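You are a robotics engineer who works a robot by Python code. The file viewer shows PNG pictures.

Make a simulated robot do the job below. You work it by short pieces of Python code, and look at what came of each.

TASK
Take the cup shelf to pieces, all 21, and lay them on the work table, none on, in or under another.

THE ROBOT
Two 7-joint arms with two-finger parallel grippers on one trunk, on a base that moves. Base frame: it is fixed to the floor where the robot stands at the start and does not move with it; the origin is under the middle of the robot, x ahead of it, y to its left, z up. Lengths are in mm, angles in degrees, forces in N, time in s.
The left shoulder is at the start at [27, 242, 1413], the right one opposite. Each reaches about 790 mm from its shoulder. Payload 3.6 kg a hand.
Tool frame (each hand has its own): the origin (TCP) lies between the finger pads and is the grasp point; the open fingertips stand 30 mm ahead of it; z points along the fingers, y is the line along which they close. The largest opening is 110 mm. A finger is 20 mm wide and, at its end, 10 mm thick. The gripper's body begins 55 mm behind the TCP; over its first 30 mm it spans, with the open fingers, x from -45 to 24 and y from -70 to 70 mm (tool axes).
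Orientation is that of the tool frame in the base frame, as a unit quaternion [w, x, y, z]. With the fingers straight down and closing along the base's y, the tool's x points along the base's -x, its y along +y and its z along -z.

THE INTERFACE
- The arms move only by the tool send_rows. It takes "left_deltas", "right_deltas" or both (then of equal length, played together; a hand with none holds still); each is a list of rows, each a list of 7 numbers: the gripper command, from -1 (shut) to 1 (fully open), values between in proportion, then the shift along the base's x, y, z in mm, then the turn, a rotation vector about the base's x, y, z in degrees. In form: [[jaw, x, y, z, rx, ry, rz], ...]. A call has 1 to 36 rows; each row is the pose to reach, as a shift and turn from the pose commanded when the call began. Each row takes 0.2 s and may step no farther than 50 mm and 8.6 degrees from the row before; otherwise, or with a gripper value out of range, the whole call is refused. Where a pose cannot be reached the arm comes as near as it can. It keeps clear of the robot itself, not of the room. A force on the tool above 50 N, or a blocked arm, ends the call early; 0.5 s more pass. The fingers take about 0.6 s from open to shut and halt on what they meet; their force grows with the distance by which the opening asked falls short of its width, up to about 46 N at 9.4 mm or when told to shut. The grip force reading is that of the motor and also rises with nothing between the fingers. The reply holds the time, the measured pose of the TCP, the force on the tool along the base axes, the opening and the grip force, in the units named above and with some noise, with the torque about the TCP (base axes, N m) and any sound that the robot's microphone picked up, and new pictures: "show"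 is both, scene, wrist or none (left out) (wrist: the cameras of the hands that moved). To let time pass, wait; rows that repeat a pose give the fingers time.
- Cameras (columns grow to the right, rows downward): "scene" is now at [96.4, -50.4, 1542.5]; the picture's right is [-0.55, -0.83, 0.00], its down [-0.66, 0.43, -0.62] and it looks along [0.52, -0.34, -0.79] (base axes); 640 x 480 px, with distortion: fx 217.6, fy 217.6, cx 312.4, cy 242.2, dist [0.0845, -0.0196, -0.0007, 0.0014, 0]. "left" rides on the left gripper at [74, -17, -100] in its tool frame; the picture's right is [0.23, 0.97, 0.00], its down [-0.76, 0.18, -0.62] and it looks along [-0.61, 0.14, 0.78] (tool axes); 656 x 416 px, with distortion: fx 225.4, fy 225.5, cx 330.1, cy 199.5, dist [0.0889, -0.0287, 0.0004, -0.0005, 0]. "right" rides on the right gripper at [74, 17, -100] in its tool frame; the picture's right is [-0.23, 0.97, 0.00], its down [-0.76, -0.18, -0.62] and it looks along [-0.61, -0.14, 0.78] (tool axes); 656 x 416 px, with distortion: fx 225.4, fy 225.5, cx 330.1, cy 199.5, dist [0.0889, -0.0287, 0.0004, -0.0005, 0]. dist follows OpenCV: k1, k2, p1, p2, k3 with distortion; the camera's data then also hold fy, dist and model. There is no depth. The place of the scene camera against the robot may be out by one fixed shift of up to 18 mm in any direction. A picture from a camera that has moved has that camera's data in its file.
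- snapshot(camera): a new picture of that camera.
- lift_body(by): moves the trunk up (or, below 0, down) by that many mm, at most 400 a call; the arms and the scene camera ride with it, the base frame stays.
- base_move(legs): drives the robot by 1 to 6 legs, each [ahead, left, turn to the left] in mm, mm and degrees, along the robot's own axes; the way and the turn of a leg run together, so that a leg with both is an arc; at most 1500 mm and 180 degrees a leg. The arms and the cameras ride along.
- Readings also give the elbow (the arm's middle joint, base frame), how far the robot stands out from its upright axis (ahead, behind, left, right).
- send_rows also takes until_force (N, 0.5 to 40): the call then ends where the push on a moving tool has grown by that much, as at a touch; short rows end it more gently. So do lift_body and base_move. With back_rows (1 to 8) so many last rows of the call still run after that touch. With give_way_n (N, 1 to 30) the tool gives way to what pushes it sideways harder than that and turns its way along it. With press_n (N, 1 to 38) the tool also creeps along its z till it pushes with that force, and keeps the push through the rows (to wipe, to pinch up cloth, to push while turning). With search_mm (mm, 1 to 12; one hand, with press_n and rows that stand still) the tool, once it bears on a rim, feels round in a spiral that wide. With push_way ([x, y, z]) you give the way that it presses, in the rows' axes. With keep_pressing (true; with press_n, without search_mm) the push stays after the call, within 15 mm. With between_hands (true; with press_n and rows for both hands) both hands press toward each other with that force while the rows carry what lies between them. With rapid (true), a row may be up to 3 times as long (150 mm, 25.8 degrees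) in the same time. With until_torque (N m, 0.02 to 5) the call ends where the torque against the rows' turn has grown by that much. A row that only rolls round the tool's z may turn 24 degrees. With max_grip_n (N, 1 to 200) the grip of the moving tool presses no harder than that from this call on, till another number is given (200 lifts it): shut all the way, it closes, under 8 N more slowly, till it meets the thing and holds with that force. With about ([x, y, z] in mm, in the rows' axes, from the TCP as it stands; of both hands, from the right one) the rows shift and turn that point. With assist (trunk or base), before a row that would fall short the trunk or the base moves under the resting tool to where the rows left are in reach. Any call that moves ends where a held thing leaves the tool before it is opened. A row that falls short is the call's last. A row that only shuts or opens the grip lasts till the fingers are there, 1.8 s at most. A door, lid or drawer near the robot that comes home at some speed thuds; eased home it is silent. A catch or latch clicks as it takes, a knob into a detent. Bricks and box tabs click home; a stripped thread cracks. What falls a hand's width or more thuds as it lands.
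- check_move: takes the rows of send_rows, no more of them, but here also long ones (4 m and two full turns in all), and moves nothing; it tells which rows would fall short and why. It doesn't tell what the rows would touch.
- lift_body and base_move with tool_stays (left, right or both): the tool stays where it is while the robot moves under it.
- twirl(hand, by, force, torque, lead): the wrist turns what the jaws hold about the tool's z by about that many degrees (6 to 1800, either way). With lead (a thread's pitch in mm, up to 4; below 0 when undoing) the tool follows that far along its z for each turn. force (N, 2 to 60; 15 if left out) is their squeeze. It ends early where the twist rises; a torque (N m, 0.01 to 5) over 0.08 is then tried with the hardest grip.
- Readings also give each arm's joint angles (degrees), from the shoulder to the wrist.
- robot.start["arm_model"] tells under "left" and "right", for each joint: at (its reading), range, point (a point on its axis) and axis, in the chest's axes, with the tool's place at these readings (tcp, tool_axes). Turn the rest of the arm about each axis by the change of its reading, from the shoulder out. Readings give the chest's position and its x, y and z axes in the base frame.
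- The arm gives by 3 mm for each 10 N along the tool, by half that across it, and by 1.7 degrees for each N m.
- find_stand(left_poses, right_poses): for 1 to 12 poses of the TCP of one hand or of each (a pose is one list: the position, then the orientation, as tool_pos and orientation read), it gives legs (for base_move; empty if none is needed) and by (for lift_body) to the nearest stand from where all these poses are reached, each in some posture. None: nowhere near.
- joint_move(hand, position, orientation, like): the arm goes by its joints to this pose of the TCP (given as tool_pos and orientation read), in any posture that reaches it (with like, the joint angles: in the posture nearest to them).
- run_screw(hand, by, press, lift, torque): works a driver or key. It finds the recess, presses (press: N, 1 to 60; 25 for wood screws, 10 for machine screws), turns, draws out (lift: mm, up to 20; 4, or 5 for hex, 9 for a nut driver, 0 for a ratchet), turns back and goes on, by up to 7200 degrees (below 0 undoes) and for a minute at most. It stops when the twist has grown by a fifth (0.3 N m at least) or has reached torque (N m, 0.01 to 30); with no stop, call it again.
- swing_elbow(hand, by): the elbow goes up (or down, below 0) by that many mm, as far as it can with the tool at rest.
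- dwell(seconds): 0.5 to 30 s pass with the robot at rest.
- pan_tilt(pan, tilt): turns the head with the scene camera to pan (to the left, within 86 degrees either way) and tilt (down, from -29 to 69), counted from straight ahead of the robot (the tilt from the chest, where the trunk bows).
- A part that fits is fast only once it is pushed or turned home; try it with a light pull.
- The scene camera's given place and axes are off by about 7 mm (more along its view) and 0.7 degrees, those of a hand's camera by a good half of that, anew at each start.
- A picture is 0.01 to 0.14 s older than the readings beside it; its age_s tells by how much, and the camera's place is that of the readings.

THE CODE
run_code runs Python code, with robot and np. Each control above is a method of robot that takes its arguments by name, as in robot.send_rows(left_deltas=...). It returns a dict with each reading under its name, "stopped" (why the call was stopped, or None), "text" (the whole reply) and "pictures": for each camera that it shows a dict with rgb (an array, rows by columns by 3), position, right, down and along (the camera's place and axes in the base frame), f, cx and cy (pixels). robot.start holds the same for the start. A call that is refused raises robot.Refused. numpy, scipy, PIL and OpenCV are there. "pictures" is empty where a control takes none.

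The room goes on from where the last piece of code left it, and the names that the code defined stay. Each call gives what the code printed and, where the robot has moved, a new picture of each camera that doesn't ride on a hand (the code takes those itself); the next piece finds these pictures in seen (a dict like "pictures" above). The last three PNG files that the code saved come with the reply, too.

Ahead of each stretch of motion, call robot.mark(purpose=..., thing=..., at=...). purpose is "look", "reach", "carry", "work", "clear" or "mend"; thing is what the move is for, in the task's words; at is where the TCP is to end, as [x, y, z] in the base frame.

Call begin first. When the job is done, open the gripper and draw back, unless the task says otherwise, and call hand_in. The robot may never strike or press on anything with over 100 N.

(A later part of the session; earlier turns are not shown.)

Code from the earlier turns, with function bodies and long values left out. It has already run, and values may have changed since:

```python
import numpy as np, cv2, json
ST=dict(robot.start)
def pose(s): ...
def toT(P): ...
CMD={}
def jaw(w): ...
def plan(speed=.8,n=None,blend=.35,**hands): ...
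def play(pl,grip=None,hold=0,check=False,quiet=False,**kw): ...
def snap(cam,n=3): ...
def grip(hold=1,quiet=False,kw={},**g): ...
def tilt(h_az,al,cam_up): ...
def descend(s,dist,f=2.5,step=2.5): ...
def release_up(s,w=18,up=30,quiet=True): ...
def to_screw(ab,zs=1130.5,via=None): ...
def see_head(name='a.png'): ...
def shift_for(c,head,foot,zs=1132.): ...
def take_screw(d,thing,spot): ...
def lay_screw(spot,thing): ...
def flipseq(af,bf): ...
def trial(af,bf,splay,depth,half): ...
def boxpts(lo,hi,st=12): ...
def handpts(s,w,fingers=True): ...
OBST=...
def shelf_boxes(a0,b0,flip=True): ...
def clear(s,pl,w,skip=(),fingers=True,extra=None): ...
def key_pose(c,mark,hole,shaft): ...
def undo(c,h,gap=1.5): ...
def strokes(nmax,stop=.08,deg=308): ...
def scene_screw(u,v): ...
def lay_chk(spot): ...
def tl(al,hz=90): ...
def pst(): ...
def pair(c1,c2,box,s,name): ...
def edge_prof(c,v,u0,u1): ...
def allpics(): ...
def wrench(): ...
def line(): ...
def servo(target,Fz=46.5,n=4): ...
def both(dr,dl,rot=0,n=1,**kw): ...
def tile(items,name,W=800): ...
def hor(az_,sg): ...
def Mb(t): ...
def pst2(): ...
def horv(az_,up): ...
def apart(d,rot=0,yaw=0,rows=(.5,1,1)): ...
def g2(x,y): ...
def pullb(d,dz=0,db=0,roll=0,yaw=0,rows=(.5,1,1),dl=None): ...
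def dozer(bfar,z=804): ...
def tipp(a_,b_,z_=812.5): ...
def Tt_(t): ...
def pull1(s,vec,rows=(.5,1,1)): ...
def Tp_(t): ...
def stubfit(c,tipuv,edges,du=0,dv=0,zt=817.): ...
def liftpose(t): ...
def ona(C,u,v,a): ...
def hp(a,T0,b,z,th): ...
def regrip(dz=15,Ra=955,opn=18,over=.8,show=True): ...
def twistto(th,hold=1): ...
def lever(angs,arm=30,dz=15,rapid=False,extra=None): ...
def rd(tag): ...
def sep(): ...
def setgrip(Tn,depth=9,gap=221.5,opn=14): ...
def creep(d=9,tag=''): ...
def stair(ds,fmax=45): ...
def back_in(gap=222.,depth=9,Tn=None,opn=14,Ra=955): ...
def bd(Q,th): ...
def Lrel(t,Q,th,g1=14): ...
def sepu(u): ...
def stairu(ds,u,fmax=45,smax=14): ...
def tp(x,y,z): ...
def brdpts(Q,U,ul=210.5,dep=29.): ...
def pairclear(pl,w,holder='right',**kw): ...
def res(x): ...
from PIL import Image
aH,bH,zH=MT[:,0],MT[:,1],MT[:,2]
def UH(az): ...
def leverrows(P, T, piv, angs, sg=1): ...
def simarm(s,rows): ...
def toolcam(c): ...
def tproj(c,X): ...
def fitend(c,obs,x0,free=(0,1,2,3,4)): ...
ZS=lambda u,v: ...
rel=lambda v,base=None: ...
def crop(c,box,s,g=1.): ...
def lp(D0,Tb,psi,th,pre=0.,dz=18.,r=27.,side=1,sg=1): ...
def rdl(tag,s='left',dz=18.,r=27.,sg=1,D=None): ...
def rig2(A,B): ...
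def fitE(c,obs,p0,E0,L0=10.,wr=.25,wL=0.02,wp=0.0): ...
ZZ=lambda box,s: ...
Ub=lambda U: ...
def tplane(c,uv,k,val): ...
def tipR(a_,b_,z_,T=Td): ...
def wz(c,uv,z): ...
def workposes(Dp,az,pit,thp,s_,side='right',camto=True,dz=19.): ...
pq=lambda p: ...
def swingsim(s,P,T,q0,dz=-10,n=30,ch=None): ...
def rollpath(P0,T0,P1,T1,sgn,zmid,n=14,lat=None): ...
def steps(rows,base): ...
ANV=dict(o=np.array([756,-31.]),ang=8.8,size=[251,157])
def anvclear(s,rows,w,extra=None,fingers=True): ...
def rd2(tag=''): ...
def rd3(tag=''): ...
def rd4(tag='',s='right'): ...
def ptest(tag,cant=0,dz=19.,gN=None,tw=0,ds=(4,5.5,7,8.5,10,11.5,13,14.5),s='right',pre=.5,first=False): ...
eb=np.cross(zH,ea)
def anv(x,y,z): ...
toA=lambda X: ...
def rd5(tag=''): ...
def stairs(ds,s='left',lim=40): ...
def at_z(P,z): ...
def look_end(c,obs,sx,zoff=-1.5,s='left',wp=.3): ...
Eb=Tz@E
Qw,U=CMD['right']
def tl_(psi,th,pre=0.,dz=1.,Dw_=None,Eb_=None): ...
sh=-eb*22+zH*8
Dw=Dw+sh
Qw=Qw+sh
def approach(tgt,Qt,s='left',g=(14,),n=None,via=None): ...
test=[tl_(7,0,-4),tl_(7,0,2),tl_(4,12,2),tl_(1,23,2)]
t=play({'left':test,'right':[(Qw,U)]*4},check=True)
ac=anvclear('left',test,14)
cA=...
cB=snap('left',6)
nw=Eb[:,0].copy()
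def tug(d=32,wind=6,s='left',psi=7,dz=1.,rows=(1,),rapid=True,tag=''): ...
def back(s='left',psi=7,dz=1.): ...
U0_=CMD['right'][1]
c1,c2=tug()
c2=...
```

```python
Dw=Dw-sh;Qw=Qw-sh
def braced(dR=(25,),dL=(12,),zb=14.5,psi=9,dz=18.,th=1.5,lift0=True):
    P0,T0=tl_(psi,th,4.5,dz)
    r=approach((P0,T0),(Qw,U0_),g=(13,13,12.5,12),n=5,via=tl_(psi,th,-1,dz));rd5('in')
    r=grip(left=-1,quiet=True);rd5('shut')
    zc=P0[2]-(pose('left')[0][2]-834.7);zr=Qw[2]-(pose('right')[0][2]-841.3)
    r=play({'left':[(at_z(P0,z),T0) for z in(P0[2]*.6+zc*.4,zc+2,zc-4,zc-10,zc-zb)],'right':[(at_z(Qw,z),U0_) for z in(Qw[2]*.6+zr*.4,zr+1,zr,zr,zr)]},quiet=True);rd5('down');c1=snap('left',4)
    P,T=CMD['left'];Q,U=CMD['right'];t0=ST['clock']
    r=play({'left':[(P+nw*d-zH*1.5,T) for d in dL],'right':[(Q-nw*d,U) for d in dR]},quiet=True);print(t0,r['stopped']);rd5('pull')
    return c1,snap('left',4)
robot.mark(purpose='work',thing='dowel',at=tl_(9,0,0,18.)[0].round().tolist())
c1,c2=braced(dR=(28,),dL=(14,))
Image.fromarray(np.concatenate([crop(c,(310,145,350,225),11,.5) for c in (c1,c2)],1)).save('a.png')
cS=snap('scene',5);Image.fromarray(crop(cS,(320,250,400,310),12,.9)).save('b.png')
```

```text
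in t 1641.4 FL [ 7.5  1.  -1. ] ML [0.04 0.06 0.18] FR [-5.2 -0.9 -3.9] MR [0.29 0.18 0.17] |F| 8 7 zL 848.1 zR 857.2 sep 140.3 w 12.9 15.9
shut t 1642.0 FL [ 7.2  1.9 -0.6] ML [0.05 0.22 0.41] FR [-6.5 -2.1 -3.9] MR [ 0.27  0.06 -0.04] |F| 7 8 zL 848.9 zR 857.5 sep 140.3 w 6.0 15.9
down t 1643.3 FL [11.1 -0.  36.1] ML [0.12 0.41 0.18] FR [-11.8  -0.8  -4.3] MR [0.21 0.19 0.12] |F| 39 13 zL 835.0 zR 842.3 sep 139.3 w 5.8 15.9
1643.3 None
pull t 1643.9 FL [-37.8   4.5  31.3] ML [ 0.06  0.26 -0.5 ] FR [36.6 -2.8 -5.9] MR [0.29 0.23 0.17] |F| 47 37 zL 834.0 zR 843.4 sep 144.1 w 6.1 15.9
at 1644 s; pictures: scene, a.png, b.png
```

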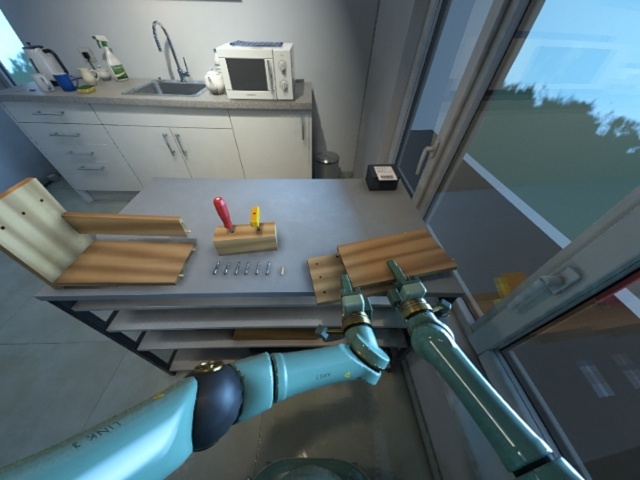

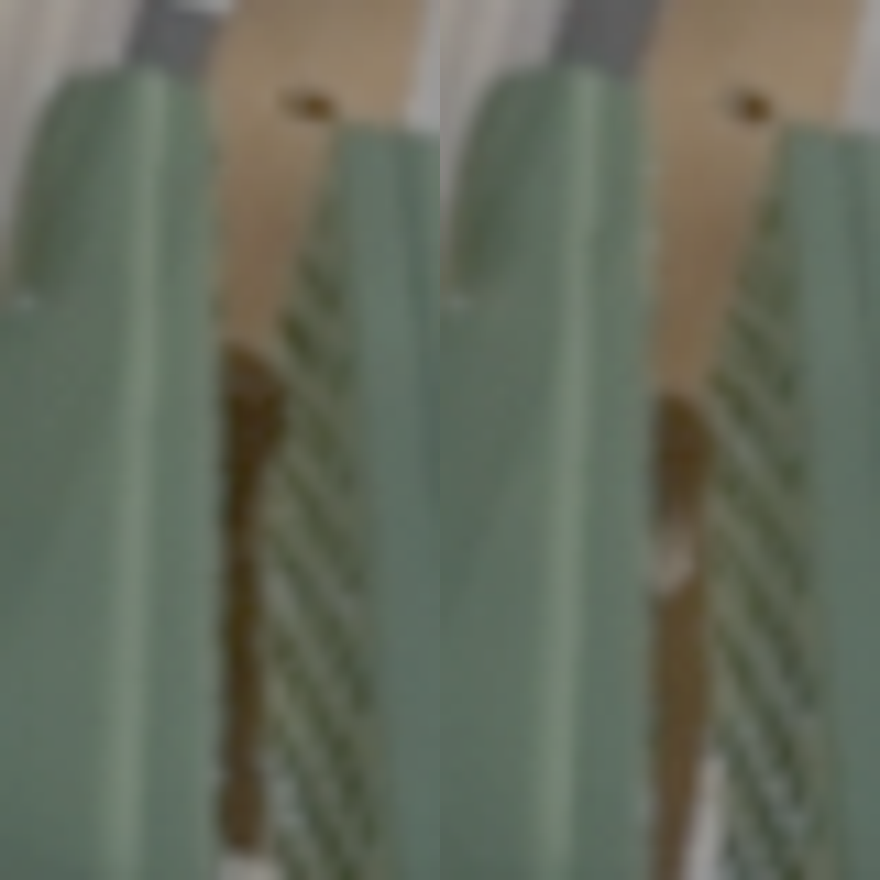

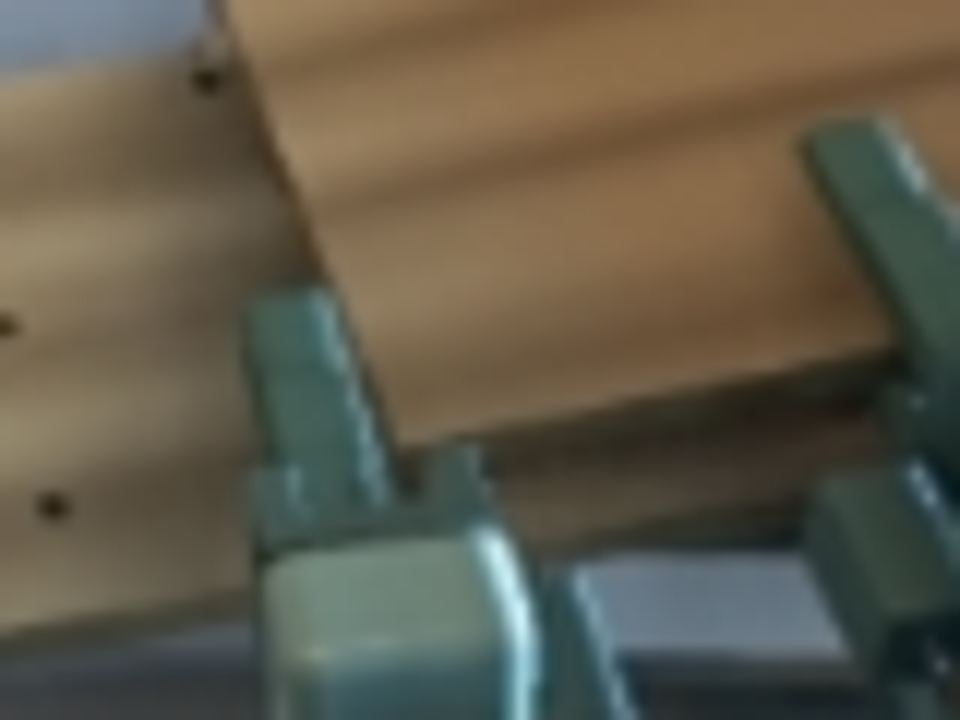

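```python
import inspect
robot.mark(purpose='work',thing='dowel in the upper board',at=list(map(float,CMD['left'][0])))
c0=snap('left',3)
P,T=CMD['left'];Q,U=CMD['right'];t0=ST['clock']
r=play({'left':[(P-nw*4-zH*2.5,T)],'right':[(Q-nw*3,U)]},quiet=True);print(t0,r['stopped']);rd5('more')
c1=snap('left',3)
Image.fromarray(np.hstack([crop(c,(290,130,380,240),6,.8) for c in(c0,c1)])).save('a.png')
```

```text
1643.9 None
more t 1644.6 FL [-31.6   2.3  39. ] ML [ 0.04  0.46 -0.59] FR [39.5 -2.  -6.9] MR [0.27 0.1  0.03] |F| 48 40 zL 832.8 zR 843.4 sep 145.0 w 6.0 15.9
at 1645 s; pictures: scene, a.png
```

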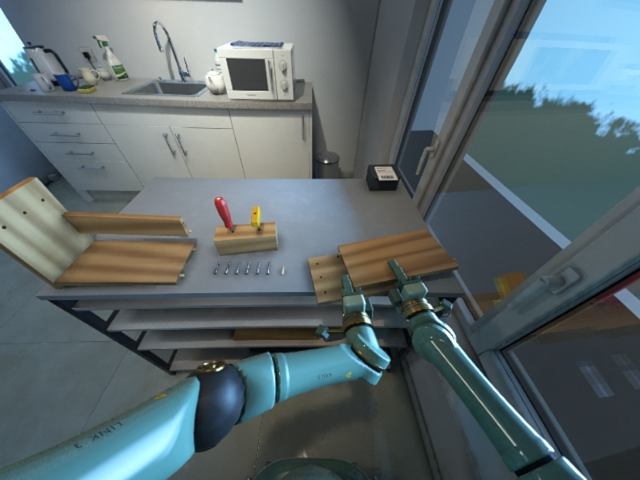

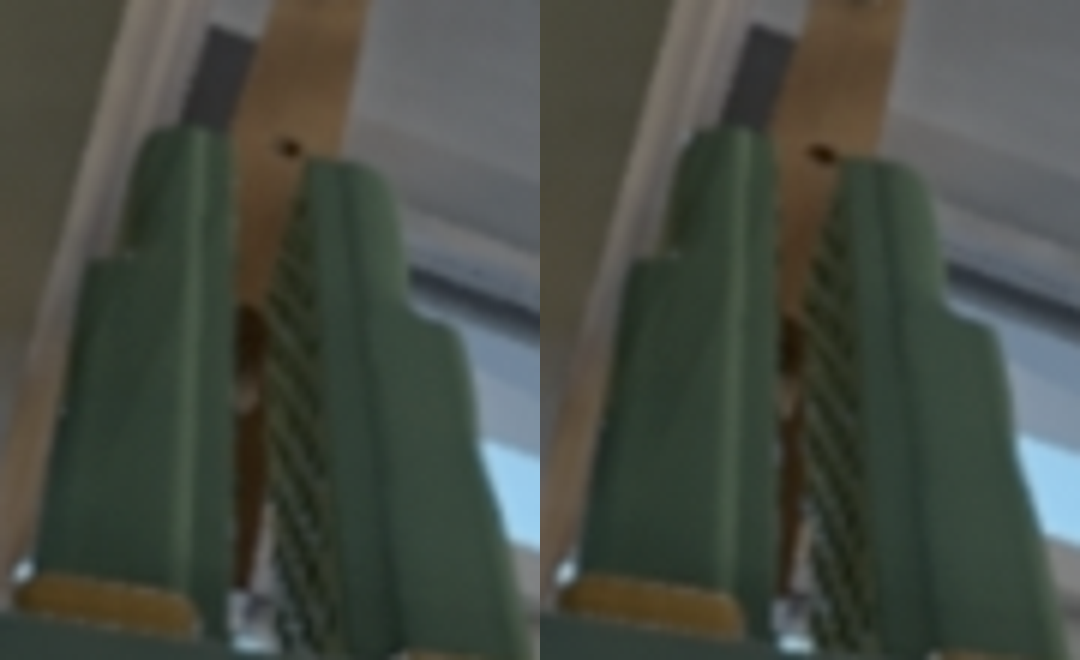

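```python
P,T=CMD['left'];Q,U=CMD['right'];t0=ST['clock']
r=play({'left':[(P-nw*4-zH*1.0,T)],'right':[(Q-nw*4,U)]},quiet=True);print(t0,r['stopped']);rd5('more')
c2=snap('left',3)
Image.fromarray(np.hstack([crop(c,(300,130,370,240),6,.8) for c in(c0,c1,c2)])).save('a.png')
```

```text
1644.6 None
more t 1645.2 FL [-29.6   1.2  35.3] ML [ 0.07  0.31 -0.44] FR [30.5 -1.6 -9.2] MR [ 0.24 -0.01  0.04] |F| 44 31 zL 834.4 zR 844.5 sep 147.2 w 4.4 15.9
at 1645 s; pictures: scene, a.png
```

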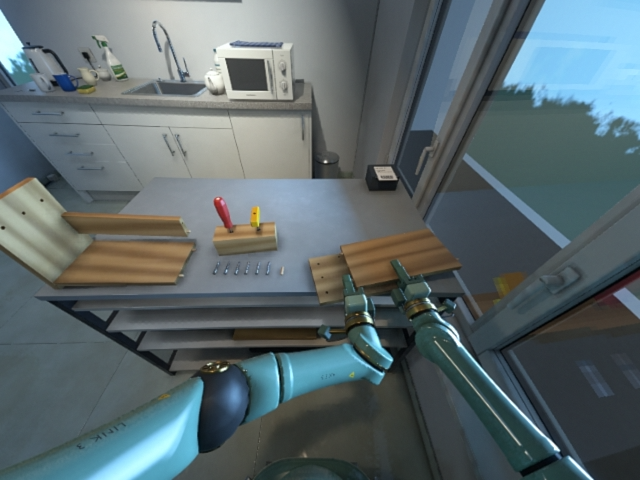

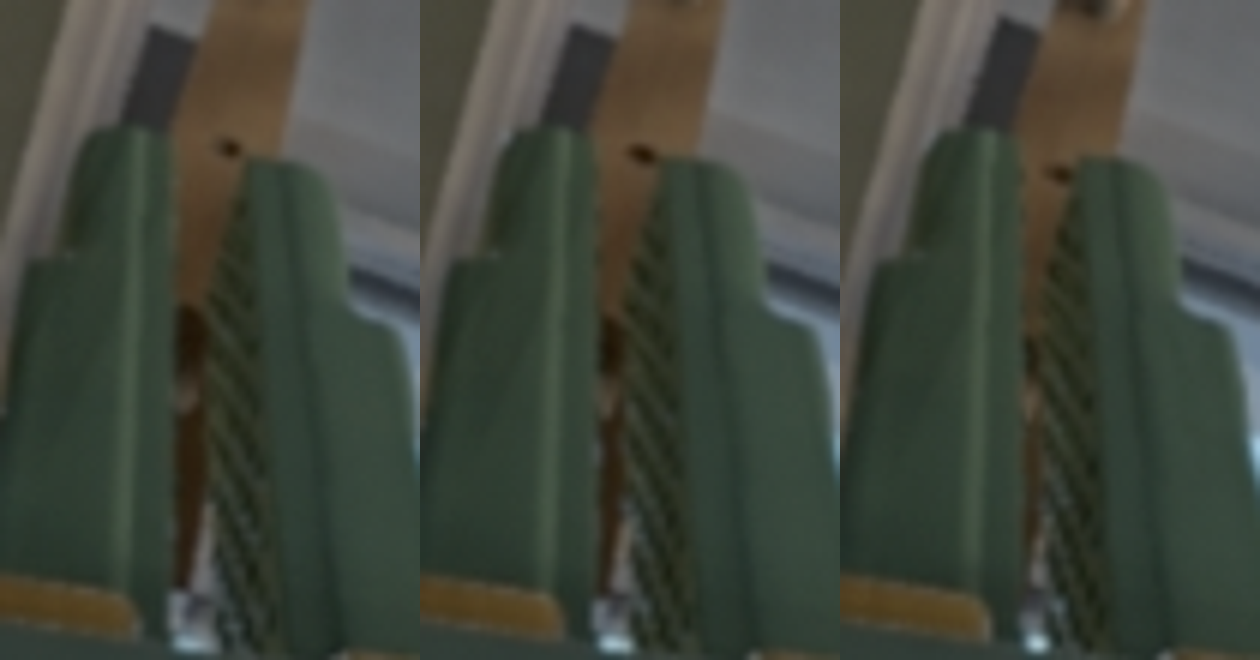

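```python
robot.mark(purpose='mend',thing='dowel in the upper board',at=list(map(float,tl_(9,0,0.5,18)[0])))
cb=back(psi=9,dz=18.)
rd5('open')
pics=[k for k,v in globals().items() if isinstance(v,dict) and 'rgb' in v]
print(pics)
Image.fromarray(np.hstack([crop(cb,(290,110,390,240),7,.7)])).save('a.png')
Image.fromarray(crop(cb,(0,0,656,416),2,.8)).save('b.png')
```

```text
back t 1647.0 F [ 1.1 -0.7  1. ] Md [-43.  17.  32.] Fo -1.9 sep 139.6 w 13.5 g 0.6
open t 1647.0 FL [ 1.1  0.9 -1. ] ML [-0.03  0.04  0.04] FR [-1.9 -0.6 -4.2] MR [0.35 0.29 0.04] |F| 2 5 zL 850.9 zR 857.1 sep 139.6 w 13.5 15.9
['k', 'c', 'S0', 'R0', 'S1', 'S2', 'S3', 'S4', 'R1', 'S5', 'R2', 'S6', 'L3', 'R3', 'S7', 'R4', 'R5', 'w_', 'R6', 'R7', 'S8', 'R8', 'S9', 'R9', 'S10', 'R10', 'S11', 'R11', 'S12', 'Rn', 'R12', 'S13', 'R13', 'S14', 'Lc', 'R14', 'S15', 'R15', 'S16', 'R16', 'S17', 'R17', 'S18', 'R18', 'S19', 'Sx', 'R19', 'S20', 'R20', 'S21', 'R21', 'S22', 'R22', 'S23', 'R23', 'S24', 'R24', 'S25', 'R25', 'S26', 'R26', 'R27', 'R28', 'R29', 'R30', 'Rh', 'L4', 'c0', 'R31', 'L5', 'L6', 'R32', 'R33', 'S30', 'R34', 'S31', 'R35', 'S32', 'R36', 'S33', 'R37', 'S34', 'R38', 'S35', 'R39', 'S36', 'R40', 'S37', 'R41', 'S38', 'R42', 'S39', 'R43', 'S40', 'R44', 'S41', 'R45', 'S42', 'R46', 'S43', 'R47', 'S44', 'R48', 'S45', 'R49', 'S46', 'R50', 'S47', 's_', 'cl_', 'S', 'Rr', 'Ll', 'cr', 'cl2', 'Lg', 'Rg2', 'Lg2', 'La', 'Lb', 'Lc_', 'cs', 'cl3', 'cr2', 'C', 'cA', 'cB', 'cR', 'cS', 'c1', 'CS', 'cC', 'c2', 'c3', 'cL', 'cb']
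at 1647 s; pictures: scene, a.png, b.png
```

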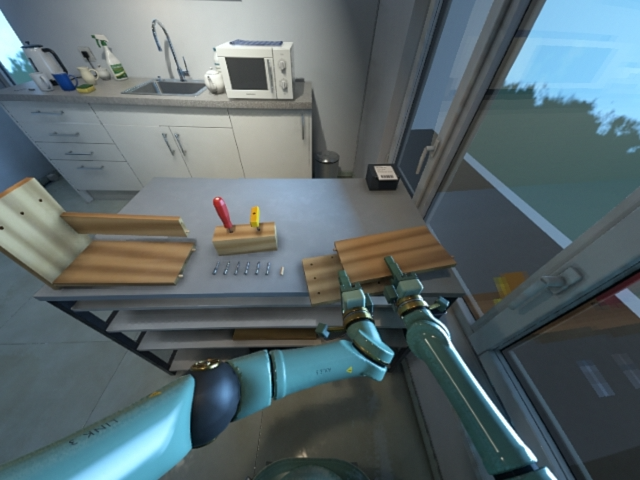

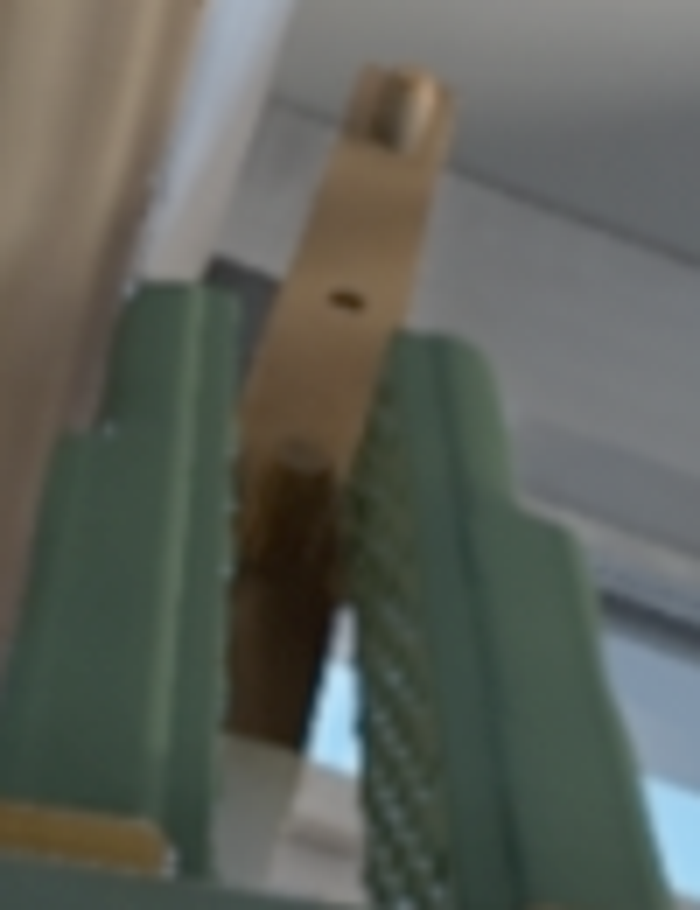

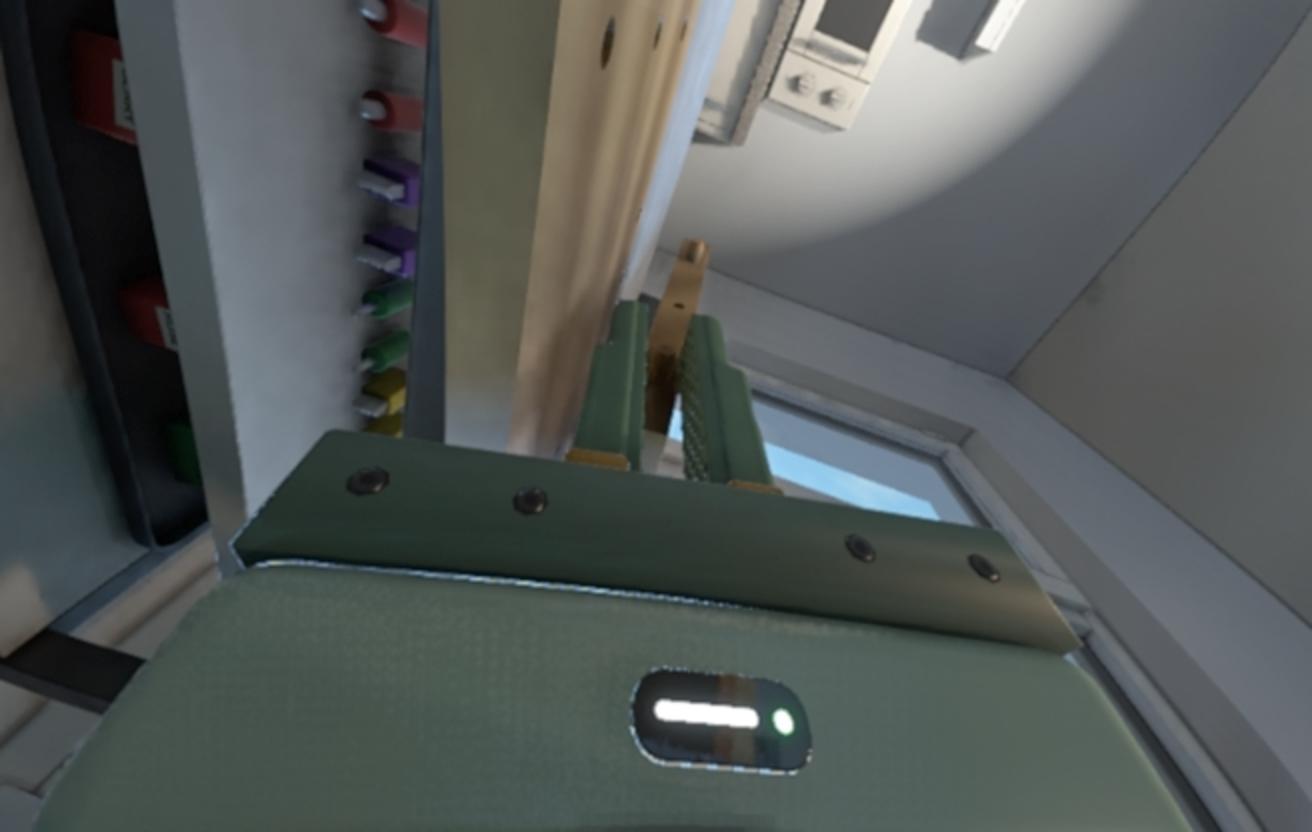

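```python
cb=snap('left',12)
def enh(c,box,s):
    im=c['rgb'][box[1]:box[3],box[0]:box[2]].astype(float)
    l=np.log(im+6);l=(l-l.min())/(np.percentile(l,97)-l.min());im=(255*np.clip(l,0,1)).astype(np.uint8)
    return np.array(Image.fromarray(im).resize((im.shape[1]*s,im.shape[0]*s),Image.BICUBIC))
Image.fromarray(np.hstack([enh(cb,(315,145,350,222),12),enh(cb,(330,112,365,189),12)])).save('a.png')
print(cb['rgb'][168:200,327:337].mean(1).round().astype(int).tolist())
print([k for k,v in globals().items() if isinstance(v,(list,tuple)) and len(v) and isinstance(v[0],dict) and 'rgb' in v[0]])
for k in ['cA','cB','cR','cS','cC','c3','cL','C','CS','cs']:
    v=globals()[k];print(k,v.get('cam'),v['tool'][0].round(1) if 'tool' in v else None)
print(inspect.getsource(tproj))
```

```text
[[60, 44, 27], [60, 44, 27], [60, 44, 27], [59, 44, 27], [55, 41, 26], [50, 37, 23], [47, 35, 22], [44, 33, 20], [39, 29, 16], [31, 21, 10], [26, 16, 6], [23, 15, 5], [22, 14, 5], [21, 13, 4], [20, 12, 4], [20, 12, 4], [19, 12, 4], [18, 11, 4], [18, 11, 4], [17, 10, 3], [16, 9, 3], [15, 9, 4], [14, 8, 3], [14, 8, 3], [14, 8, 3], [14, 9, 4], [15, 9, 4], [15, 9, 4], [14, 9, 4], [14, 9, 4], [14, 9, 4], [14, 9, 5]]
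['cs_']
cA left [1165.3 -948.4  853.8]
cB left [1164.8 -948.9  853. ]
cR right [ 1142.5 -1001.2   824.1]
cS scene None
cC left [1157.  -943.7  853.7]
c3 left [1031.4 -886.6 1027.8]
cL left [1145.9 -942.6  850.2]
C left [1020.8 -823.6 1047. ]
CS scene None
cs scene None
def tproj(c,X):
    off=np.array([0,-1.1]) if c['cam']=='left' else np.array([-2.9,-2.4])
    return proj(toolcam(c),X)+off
at 1647 s; pictures: a.png
```

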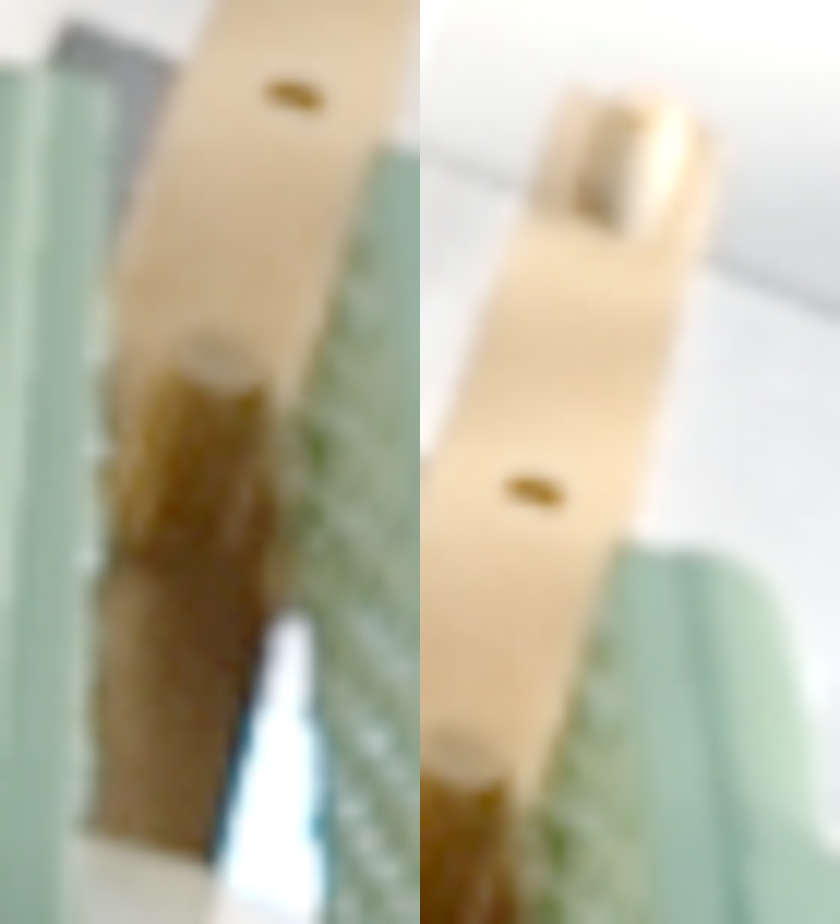

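```python
def px(x,y,o=(315,145),s=12): return (o[0]+x/s-.5,o[1]+y/s-.5)
obs=[([0,0,51],px(295,95)),(('tip',0,0,0),px(216,358)),([0,0,-4],px(170,570)),([0,-8,-28.5],px(82,835)),([0,8,-28.5],px(215,862)),([0,0,98],px(190,232,(330,112)))]
p_,E_,L_=look_end(cb,obs,130,wp=.1)
for L in(8,10,12): print(L,(tproj(cb,np.array([p_+E_@np.array([L,0,102])]))[0]+.5-np.array([330,112]))*12+[420,0])
print(toT(CMD['left'][0]),toT(CMD['right'][0]))
```

```text
kinematic [-9.7 -0.6 20.7] [-9.2  0.4  1.5]
p [-33.7   8.2  52.7] rot [ 1.5  7.9 -8.3] L 16.7 res [ 0.   1.7  1.   0.2  2.   0.4 -5.8 -1.4  3.5  0.2 -0.8 -1. ]
8 [617.48 120.23]
10 [620.79 100.14]
12 [624.15  79.78]
[837.29   1.6  849.77] [969.23  43.54 857.04]
at 1647 s; pictures: none, as the robot has not moved
```

```python
obs2=[obs[0],obs[1],obs[2],obs[4],obs[5]]
p_,E_,L_=look_end(cb,obs2,130,wp=.15)
for L in(8,10,12): print(L,(tproj(cb,np.array([p_+E_@np.array([L,0,102])]))[0]+.5-np.array([330,112]))*12+[420,0])
import cv2
im=enh(cb,(315,112,365,222),9).copy()
def dr(X,col):
    uv=(tproj(cb,np.array([p_+E_@x for x in X]))+.5-[315,112])*9
    cv2.polylines(im,[uv.round().astype(np.int32)],True,col,1)
t=np.linspace(0,2*np.pi,30)
for z0,L in((0,L_),(102,10)):
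    dr([np.array([0,4*np.cos(a),z0+4*np.sin(a)]) for a in t],(255,0,0));dr([np.array([L,3*np.cos(a),z0+3*np.sin(a)]) for a in t],(0,0,255))
dr([np.array(v,float) for v in([0,-8,-28.5],[0,8,-28.5],[0,8,130.5],[0,-8,130.5])],(0,255,0))
Image.fromarray(im).save('a.png')
```

```text
kinematic [-9.7 -0.6 20.7] [-9.2  0.4  1.5]
p [-13.6   1.8  27.2] rot [-0.3  2.  -1.8] L 11.1 res [-0.   0.3 -0.2 -0.1 -0.8 -1.8  0.8  1.3  0.2  0.3]
8 [642.9  127.76]
10 [649.22 104.9 ]
12 [655.61  81.76]
at 1647 s; pictures: a.png
```

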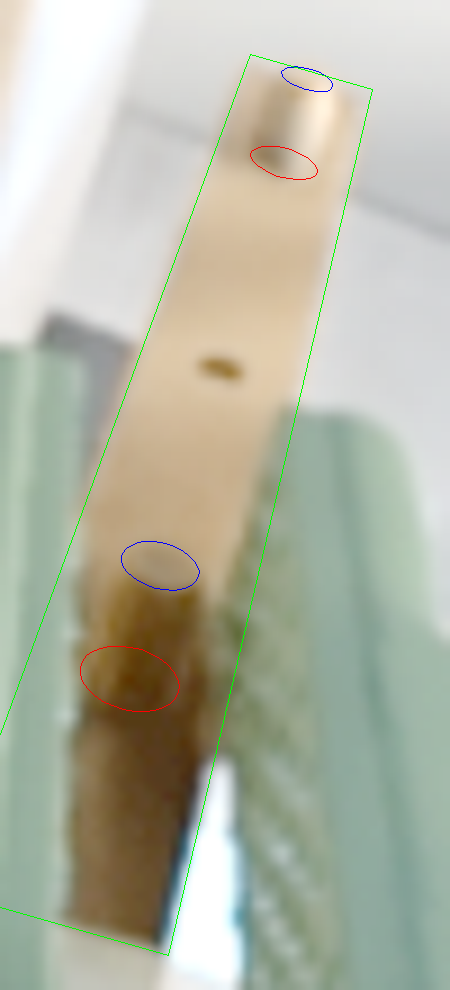

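```python
import types
fs=[(k,v) for k,v in globals().items() if isinstance(v,types.FunctionType) and v.__globals__ is globals()]
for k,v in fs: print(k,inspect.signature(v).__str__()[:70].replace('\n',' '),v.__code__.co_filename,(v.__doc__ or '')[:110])
```

```text
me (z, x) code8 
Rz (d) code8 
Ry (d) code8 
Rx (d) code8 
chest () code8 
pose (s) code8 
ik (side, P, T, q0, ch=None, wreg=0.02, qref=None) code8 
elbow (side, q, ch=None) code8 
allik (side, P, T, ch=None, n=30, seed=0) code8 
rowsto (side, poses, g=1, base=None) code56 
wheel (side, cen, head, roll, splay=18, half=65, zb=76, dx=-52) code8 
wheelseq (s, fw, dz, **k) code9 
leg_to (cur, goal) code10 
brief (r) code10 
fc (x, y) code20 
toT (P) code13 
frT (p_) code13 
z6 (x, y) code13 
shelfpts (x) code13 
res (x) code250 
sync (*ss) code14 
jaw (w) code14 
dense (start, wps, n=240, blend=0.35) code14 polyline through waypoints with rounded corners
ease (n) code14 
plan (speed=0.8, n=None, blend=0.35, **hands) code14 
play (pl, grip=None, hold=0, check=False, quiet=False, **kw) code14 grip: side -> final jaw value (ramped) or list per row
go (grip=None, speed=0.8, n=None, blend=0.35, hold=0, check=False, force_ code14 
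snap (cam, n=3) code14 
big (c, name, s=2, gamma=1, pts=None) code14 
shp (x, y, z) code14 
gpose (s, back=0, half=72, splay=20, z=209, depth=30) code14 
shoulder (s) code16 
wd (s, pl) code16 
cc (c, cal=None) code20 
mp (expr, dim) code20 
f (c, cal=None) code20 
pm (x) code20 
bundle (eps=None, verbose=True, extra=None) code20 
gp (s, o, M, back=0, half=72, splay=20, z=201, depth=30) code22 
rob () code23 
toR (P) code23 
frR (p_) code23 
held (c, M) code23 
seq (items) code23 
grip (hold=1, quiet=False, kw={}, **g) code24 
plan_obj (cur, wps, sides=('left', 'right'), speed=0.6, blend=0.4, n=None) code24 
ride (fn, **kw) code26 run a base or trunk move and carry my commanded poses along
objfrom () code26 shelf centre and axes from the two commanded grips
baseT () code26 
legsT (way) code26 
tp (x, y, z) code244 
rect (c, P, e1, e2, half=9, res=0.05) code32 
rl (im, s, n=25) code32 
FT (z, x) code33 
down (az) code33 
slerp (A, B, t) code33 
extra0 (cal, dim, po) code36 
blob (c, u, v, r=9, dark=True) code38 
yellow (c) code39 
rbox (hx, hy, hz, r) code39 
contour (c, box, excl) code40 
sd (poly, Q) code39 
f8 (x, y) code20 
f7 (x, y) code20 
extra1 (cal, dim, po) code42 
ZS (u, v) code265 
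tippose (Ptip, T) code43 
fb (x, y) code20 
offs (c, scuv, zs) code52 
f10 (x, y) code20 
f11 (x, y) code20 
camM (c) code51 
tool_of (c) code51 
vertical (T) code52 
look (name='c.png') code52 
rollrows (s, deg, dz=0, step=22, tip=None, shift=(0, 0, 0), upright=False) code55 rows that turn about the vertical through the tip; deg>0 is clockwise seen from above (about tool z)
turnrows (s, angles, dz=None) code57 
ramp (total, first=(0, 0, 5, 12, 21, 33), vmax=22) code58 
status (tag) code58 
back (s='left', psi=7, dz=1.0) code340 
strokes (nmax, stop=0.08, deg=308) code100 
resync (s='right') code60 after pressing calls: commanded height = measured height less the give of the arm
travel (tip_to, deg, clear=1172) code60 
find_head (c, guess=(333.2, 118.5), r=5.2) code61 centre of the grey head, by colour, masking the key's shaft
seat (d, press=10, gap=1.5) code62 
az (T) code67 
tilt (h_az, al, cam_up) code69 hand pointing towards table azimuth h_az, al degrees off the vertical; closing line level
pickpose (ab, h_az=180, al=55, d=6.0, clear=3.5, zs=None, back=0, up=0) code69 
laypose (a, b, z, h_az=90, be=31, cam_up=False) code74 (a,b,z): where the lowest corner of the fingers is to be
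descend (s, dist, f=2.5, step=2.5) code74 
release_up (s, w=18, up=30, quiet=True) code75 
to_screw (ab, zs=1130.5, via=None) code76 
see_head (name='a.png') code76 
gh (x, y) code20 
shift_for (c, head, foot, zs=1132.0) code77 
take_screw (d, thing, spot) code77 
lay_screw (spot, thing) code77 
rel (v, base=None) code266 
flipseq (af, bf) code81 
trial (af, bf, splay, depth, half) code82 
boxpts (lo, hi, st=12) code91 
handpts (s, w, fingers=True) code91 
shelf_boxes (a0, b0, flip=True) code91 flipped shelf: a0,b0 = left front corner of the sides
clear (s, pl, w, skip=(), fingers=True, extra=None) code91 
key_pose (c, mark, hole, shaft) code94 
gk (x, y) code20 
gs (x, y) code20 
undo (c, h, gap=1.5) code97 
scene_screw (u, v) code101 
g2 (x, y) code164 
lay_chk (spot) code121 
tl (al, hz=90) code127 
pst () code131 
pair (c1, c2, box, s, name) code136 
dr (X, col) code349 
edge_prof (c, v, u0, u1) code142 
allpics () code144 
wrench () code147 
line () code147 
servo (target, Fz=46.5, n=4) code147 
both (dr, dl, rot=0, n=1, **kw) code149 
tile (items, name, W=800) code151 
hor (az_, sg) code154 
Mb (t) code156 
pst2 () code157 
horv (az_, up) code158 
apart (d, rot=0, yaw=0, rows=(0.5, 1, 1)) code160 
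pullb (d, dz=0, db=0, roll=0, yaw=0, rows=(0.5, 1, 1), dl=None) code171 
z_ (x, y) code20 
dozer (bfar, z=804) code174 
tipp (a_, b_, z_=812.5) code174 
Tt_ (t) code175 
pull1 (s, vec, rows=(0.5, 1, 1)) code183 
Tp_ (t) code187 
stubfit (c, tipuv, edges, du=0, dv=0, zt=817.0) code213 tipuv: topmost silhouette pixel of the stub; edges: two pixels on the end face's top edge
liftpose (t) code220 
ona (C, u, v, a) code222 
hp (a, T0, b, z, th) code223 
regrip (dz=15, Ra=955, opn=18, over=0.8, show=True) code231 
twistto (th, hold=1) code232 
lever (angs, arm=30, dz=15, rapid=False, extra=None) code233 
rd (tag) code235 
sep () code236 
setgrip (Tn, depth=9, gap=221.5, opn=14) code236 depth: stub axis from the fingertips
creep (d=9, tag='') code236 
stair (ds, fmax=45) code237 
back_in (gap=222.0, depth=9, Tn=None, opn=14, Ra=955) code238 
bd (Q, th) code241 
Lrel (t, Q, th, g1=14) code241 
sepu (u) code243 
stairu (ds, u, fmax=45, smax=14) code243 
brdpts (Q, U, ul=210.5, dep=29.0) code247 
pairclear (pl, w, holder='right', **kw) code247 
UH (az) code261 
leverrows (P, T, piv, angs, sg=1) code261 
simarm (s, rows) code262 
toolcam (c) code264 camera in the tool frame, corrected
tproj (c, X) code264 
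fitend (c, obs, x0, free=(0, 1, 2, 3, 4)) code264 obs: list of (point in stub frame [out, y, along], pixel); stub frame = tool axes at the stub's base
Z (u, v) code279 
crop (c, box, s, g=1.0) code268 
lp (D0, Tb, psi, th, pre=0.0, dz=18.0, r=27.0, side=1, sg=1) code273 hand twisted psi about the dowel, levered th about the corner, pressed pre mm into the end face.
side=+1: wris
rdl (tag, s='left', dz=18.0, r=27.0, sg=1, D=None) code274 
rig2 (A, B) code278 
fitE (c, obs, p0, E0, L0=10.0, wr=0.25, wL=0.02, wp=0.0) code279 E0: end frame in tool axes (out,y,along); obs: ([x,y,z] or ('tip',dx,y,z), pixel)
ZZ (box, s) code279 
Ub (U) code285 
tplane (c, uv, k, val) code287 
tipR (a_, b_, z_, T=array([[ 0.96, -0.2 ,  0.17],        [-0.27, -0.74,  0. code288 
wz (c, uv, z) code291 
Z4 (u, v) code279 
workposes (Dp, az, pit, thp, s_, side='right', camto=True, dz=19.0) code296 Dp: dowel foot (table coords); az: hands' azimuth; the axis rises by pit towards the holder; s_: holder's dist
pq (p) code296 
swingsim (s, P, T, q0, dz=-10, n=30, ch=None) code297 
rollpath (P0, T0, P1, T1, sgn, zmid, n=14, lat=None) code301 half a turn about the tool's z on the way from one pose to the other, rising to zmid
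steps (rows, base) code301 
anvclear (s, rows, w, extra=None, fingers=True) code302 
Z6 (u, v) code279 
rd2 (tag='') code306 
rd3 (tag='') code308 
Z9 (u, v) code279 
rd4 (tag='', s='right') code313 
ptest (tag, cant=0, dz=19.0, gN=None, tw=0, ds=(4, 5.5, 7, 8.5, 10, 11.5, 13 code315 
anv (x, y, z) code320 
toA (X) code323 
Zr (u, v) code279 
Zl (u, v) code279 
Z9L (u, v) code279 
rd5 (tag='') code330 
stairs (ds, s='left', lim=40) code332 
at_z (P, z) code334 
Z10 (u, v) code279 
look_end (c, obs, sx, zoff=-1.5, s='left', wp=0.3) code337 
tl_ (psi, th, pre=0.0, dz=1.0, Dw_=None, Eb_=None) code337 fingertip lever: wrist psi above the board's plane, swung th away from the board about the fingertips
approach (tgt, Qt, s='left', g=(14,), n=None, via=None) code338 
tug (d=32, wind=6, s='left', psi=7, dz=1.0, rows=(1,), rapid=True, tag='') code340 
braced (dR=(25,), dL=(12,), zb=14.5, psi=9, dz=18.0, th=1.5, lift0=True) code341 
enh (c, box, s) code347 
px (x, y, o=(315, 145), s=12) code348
at 1647 s; pictures: none, as the robot has not moved
```

```python
import linecache
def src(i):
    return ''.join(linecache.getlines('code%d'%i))
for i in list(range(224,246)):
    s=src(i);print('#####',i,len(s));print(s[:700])
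```

```text
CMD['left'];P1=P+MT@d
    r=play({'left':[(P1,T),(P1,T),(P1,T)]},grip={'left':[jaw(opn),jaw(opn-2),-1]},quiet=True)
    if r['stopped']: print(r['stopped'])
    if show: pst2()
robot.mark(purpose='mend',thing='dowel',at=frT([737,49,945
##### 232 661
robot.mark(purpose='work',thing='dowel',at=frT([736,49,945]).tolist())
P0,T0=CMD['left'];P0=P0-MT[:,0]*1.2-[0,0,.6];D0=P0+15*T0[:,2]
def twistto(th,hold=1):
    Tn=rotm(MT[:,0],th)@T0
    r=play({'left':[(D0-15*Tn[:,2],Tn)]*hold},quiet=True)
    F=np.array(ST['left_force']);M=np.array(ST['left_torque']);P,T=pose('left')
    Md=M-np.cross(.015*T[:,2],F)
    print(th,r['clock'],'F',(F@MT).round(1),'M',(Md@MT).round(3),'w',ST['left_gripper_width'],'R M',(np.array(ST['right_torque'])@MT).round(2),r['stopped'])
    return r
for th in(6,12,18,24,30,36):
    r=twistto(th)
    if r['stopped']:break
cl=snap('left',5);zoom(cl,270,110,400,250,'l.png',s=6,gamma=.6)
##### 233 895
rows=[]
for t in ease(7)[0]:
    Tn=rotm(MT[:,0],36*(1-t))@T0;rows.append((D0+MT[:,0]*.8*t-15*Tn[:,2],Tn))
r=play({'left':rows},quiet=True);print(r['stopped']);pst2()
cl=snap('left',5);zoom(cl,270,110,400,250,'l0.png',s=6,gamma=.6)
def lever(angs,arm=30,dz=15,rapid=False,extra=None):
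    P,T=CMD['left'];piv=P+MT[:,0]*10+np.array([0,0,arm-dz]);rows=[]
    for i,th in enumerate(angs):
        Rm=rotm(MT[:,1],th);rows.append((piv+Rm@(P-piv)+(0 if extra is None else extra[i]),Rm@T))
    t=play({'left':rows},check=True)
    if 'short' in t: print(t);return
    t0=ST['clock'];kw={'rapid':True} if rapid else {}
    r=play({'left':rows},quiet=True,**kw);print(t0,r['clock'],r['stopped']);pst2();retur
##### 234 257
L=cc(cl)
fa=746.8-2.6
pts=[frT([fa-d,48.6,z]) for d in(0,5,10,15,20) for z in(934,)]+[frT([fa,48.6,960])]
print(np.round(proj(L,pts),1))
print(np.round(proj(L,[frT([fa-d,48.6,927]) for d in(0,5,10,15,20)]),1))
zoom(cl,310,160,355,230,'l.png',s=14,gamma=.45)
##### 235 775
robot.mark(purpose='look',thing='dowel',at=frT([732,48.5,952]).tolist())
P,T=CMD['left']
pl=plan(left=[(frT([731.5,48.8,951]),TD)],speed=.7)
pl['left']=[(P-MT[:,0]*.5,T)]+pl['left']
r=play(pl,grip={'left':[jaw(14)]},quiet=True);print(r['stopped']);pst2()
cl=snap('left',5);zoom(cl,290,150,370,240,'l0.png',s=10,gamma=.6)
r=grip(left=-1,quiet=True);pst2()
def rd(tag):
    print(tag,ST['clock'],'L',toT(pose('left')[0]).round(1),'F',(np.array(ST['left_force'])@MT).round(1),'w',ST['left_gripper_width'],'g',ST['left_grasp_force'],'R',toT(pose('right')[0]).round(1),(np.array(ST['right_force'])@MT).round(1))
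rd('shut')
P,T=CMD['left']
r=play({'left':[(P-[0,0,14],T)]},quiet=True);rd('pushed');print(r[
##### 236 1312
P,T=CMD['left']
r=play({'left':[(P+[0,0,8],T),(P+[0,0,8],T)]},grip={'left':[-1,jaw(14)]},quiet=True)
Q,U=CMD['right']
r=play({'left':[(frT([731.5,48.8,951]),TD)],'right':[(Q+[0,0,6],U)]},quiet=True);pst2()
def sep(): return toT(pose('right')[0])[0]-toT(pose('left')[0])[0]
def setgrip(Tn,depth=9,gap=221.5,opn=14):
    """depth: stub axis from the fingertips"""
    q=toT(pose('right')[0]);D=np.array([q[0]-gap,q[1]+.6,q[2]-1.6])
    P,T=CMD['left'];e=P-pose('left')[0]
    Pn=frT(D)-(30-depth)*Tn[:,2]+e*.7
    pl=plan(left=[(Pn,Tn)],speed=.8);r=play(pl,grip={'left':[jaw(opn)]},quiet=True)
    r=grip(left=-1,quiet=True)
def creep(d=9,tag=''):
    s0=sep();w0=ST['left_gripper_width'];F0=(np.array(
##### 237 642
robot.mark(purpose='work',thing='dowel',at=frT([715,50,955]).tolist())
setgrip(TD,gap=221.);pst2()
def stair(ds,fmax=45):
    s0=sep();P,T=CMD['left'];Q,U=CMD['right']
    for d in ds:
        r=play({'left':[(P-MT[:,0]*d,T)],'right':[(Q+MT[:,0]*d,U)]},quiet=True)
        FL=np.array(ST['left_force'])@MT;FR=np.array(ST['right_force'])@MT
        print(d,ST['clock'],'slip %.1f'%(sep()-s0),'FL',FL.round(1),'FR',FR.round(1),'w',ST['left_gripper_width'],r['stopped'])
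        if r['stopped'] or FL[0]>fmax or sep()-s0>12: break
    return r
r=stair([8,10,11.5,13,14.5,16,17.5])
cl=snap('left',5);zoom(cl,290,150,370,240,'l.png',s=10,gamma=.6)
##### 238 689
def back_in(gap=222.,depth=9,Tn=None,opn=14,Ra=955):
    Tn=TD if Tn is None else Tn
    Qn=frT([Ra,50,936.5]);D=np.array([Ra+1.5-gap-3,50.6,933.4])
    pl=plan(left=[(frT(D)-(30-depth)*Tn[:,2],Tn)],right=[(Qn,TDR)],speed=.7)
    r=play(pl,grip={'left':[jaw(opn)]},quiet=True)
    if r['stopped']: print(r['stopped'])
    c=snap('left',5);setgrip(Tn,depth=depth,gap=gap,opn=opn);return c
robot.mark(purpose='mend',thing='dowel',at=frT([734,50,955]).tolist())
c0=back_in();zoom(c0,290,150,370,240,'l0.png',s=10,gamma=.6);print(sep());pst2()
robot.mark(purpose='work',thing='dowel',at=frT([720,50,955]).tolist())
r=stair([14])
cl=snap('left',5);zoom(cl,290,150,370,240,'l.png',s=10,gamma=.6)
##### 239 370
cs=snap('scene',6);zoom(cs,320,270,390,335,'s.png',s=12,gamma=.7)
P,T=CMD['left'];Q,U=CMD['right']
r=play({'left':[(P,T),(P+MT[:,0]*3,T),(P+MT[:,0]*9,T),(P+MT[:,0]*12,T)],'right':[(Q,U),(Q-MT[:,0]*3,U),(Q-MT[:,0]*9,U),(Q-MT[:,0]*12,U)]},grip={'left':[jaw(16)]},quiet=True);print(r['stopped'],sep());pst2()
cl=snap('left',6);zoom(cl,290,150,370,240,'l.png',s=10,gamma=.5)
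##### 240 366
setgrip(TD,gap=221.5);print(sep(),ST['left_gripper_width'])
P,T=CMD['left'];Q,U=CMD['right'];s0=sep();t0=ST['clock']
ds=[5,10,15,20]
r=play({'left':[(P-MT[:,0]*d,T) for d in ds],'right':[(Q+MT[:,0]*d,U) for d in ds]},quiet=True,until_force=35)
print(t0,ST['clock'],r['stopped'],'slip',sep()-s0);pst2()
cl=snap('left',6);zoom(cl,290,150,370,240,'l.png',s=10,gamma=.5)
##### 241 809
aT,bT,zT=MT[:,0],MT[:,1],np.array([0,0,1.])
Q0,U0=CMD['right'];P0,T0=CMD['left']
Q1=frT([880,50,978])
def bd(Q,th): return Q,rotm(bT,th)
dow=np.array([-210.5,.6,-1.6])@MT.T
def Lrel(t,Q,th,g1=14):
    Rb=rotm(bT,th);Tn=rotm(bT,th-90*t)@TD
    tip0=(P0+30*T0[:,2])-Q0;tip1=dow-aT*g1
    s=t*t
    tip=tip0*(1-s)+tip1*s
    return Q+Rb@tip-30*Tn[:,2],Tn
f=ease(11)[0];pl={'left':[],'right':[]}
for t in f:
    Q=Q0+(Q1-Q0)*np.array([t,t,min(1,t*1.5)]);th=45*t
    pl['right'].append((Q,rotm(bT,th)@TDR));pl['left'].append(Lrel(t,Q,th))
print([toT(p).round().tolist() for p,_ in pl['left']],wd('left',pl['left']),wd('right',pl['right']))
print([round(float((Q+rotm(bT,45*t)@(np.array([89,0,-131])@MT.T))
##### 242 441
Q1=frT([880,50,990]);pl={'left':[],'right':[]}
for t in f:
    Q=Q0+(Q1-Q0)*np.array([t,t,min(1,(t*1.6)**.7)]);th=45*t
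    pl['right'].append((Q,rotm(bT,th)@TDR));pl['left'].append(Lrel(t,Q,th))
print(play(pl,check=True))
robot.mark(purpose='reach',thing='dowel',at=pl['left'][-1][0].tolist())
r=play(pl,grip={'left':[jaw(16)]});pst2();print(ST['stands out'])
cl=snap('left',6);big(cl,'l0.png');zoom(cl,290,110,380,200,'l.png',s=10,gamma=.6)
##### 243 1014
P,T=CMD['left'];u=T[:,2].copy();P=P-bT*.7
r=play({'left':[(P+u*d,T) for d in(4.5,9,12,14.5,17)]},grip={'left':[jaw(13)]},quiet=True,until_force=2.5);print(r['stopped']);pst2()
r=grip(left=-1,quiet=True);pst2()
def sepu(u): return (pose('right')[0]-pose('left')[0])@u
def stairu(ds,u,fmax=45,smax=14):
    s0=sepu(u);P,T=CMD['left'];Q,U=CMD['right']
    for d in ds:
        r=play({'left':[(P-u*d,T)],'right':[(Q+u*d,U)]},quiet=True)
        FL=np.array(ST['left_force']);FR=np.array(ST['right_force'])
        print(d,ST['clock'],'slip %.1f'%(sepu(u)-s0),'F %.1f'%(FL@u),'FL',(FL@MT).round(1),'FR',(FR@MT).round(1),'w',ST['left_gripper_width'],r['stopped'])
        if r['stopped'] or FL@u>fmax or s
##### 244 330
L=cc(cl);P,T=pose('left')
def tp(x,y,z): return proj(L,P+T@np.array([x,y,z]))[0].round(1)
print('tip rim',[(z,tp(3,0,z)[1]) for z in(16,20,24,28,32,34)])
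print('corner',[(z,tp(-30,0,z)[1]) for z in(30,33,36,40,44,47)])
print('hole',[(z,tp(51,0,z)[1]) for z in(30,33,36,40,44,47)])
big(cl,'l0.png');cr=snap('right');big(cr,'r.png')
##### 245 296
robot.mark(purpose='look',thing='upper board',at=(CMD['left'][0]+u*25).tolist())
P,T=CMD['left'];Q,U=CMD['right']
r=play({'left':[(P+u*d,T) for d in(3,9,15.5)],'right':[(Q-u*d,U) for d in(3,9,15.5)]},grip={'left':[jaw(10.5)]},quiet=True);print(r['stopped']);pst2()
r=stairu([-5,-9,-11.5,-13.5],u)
at 1647 s; pictures: none, as the robot has not moved
```

```python
cS=snap('scene',8);cR=snap('right',5);cL=snap('left',5)
Image.fromarray(crop(cS,(280,220,480,360),6,.8)).save('a.png')
Image.fromarray(crop(cR,(0,0,656,416),2,.7)).save('b.png')
print(OBST,ANV)
```

```text
{'table': ([0, 0, 700], [1140, 632, 801]), 'block': ([425, 156, 801], [634, 240, 866]), 'driver': ([470, 164, 866], [504, 198, 995]), 'key': ([560, 150, 866], [590, 232, 935]), 'screws': ([440, 40, 801], [620, 102, 812]), 'board2': ([60, 15, 801], [385, 200, 835]), 'SR': ([735, -30, 801], [1004, 160, 817]), 'SL': ([40, 15, 801], [80, 185, 1055]), 'rail': ([60, 160, 860], [385, 200, 950]), 'dowel1': ([650, 55, 801], [660, 90, 809])} {'o': array([759.4, -36.5]), 'ang': 8.8, 'size': [251, 157]}
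at 1647 s; pictures: a.png, b.png
```

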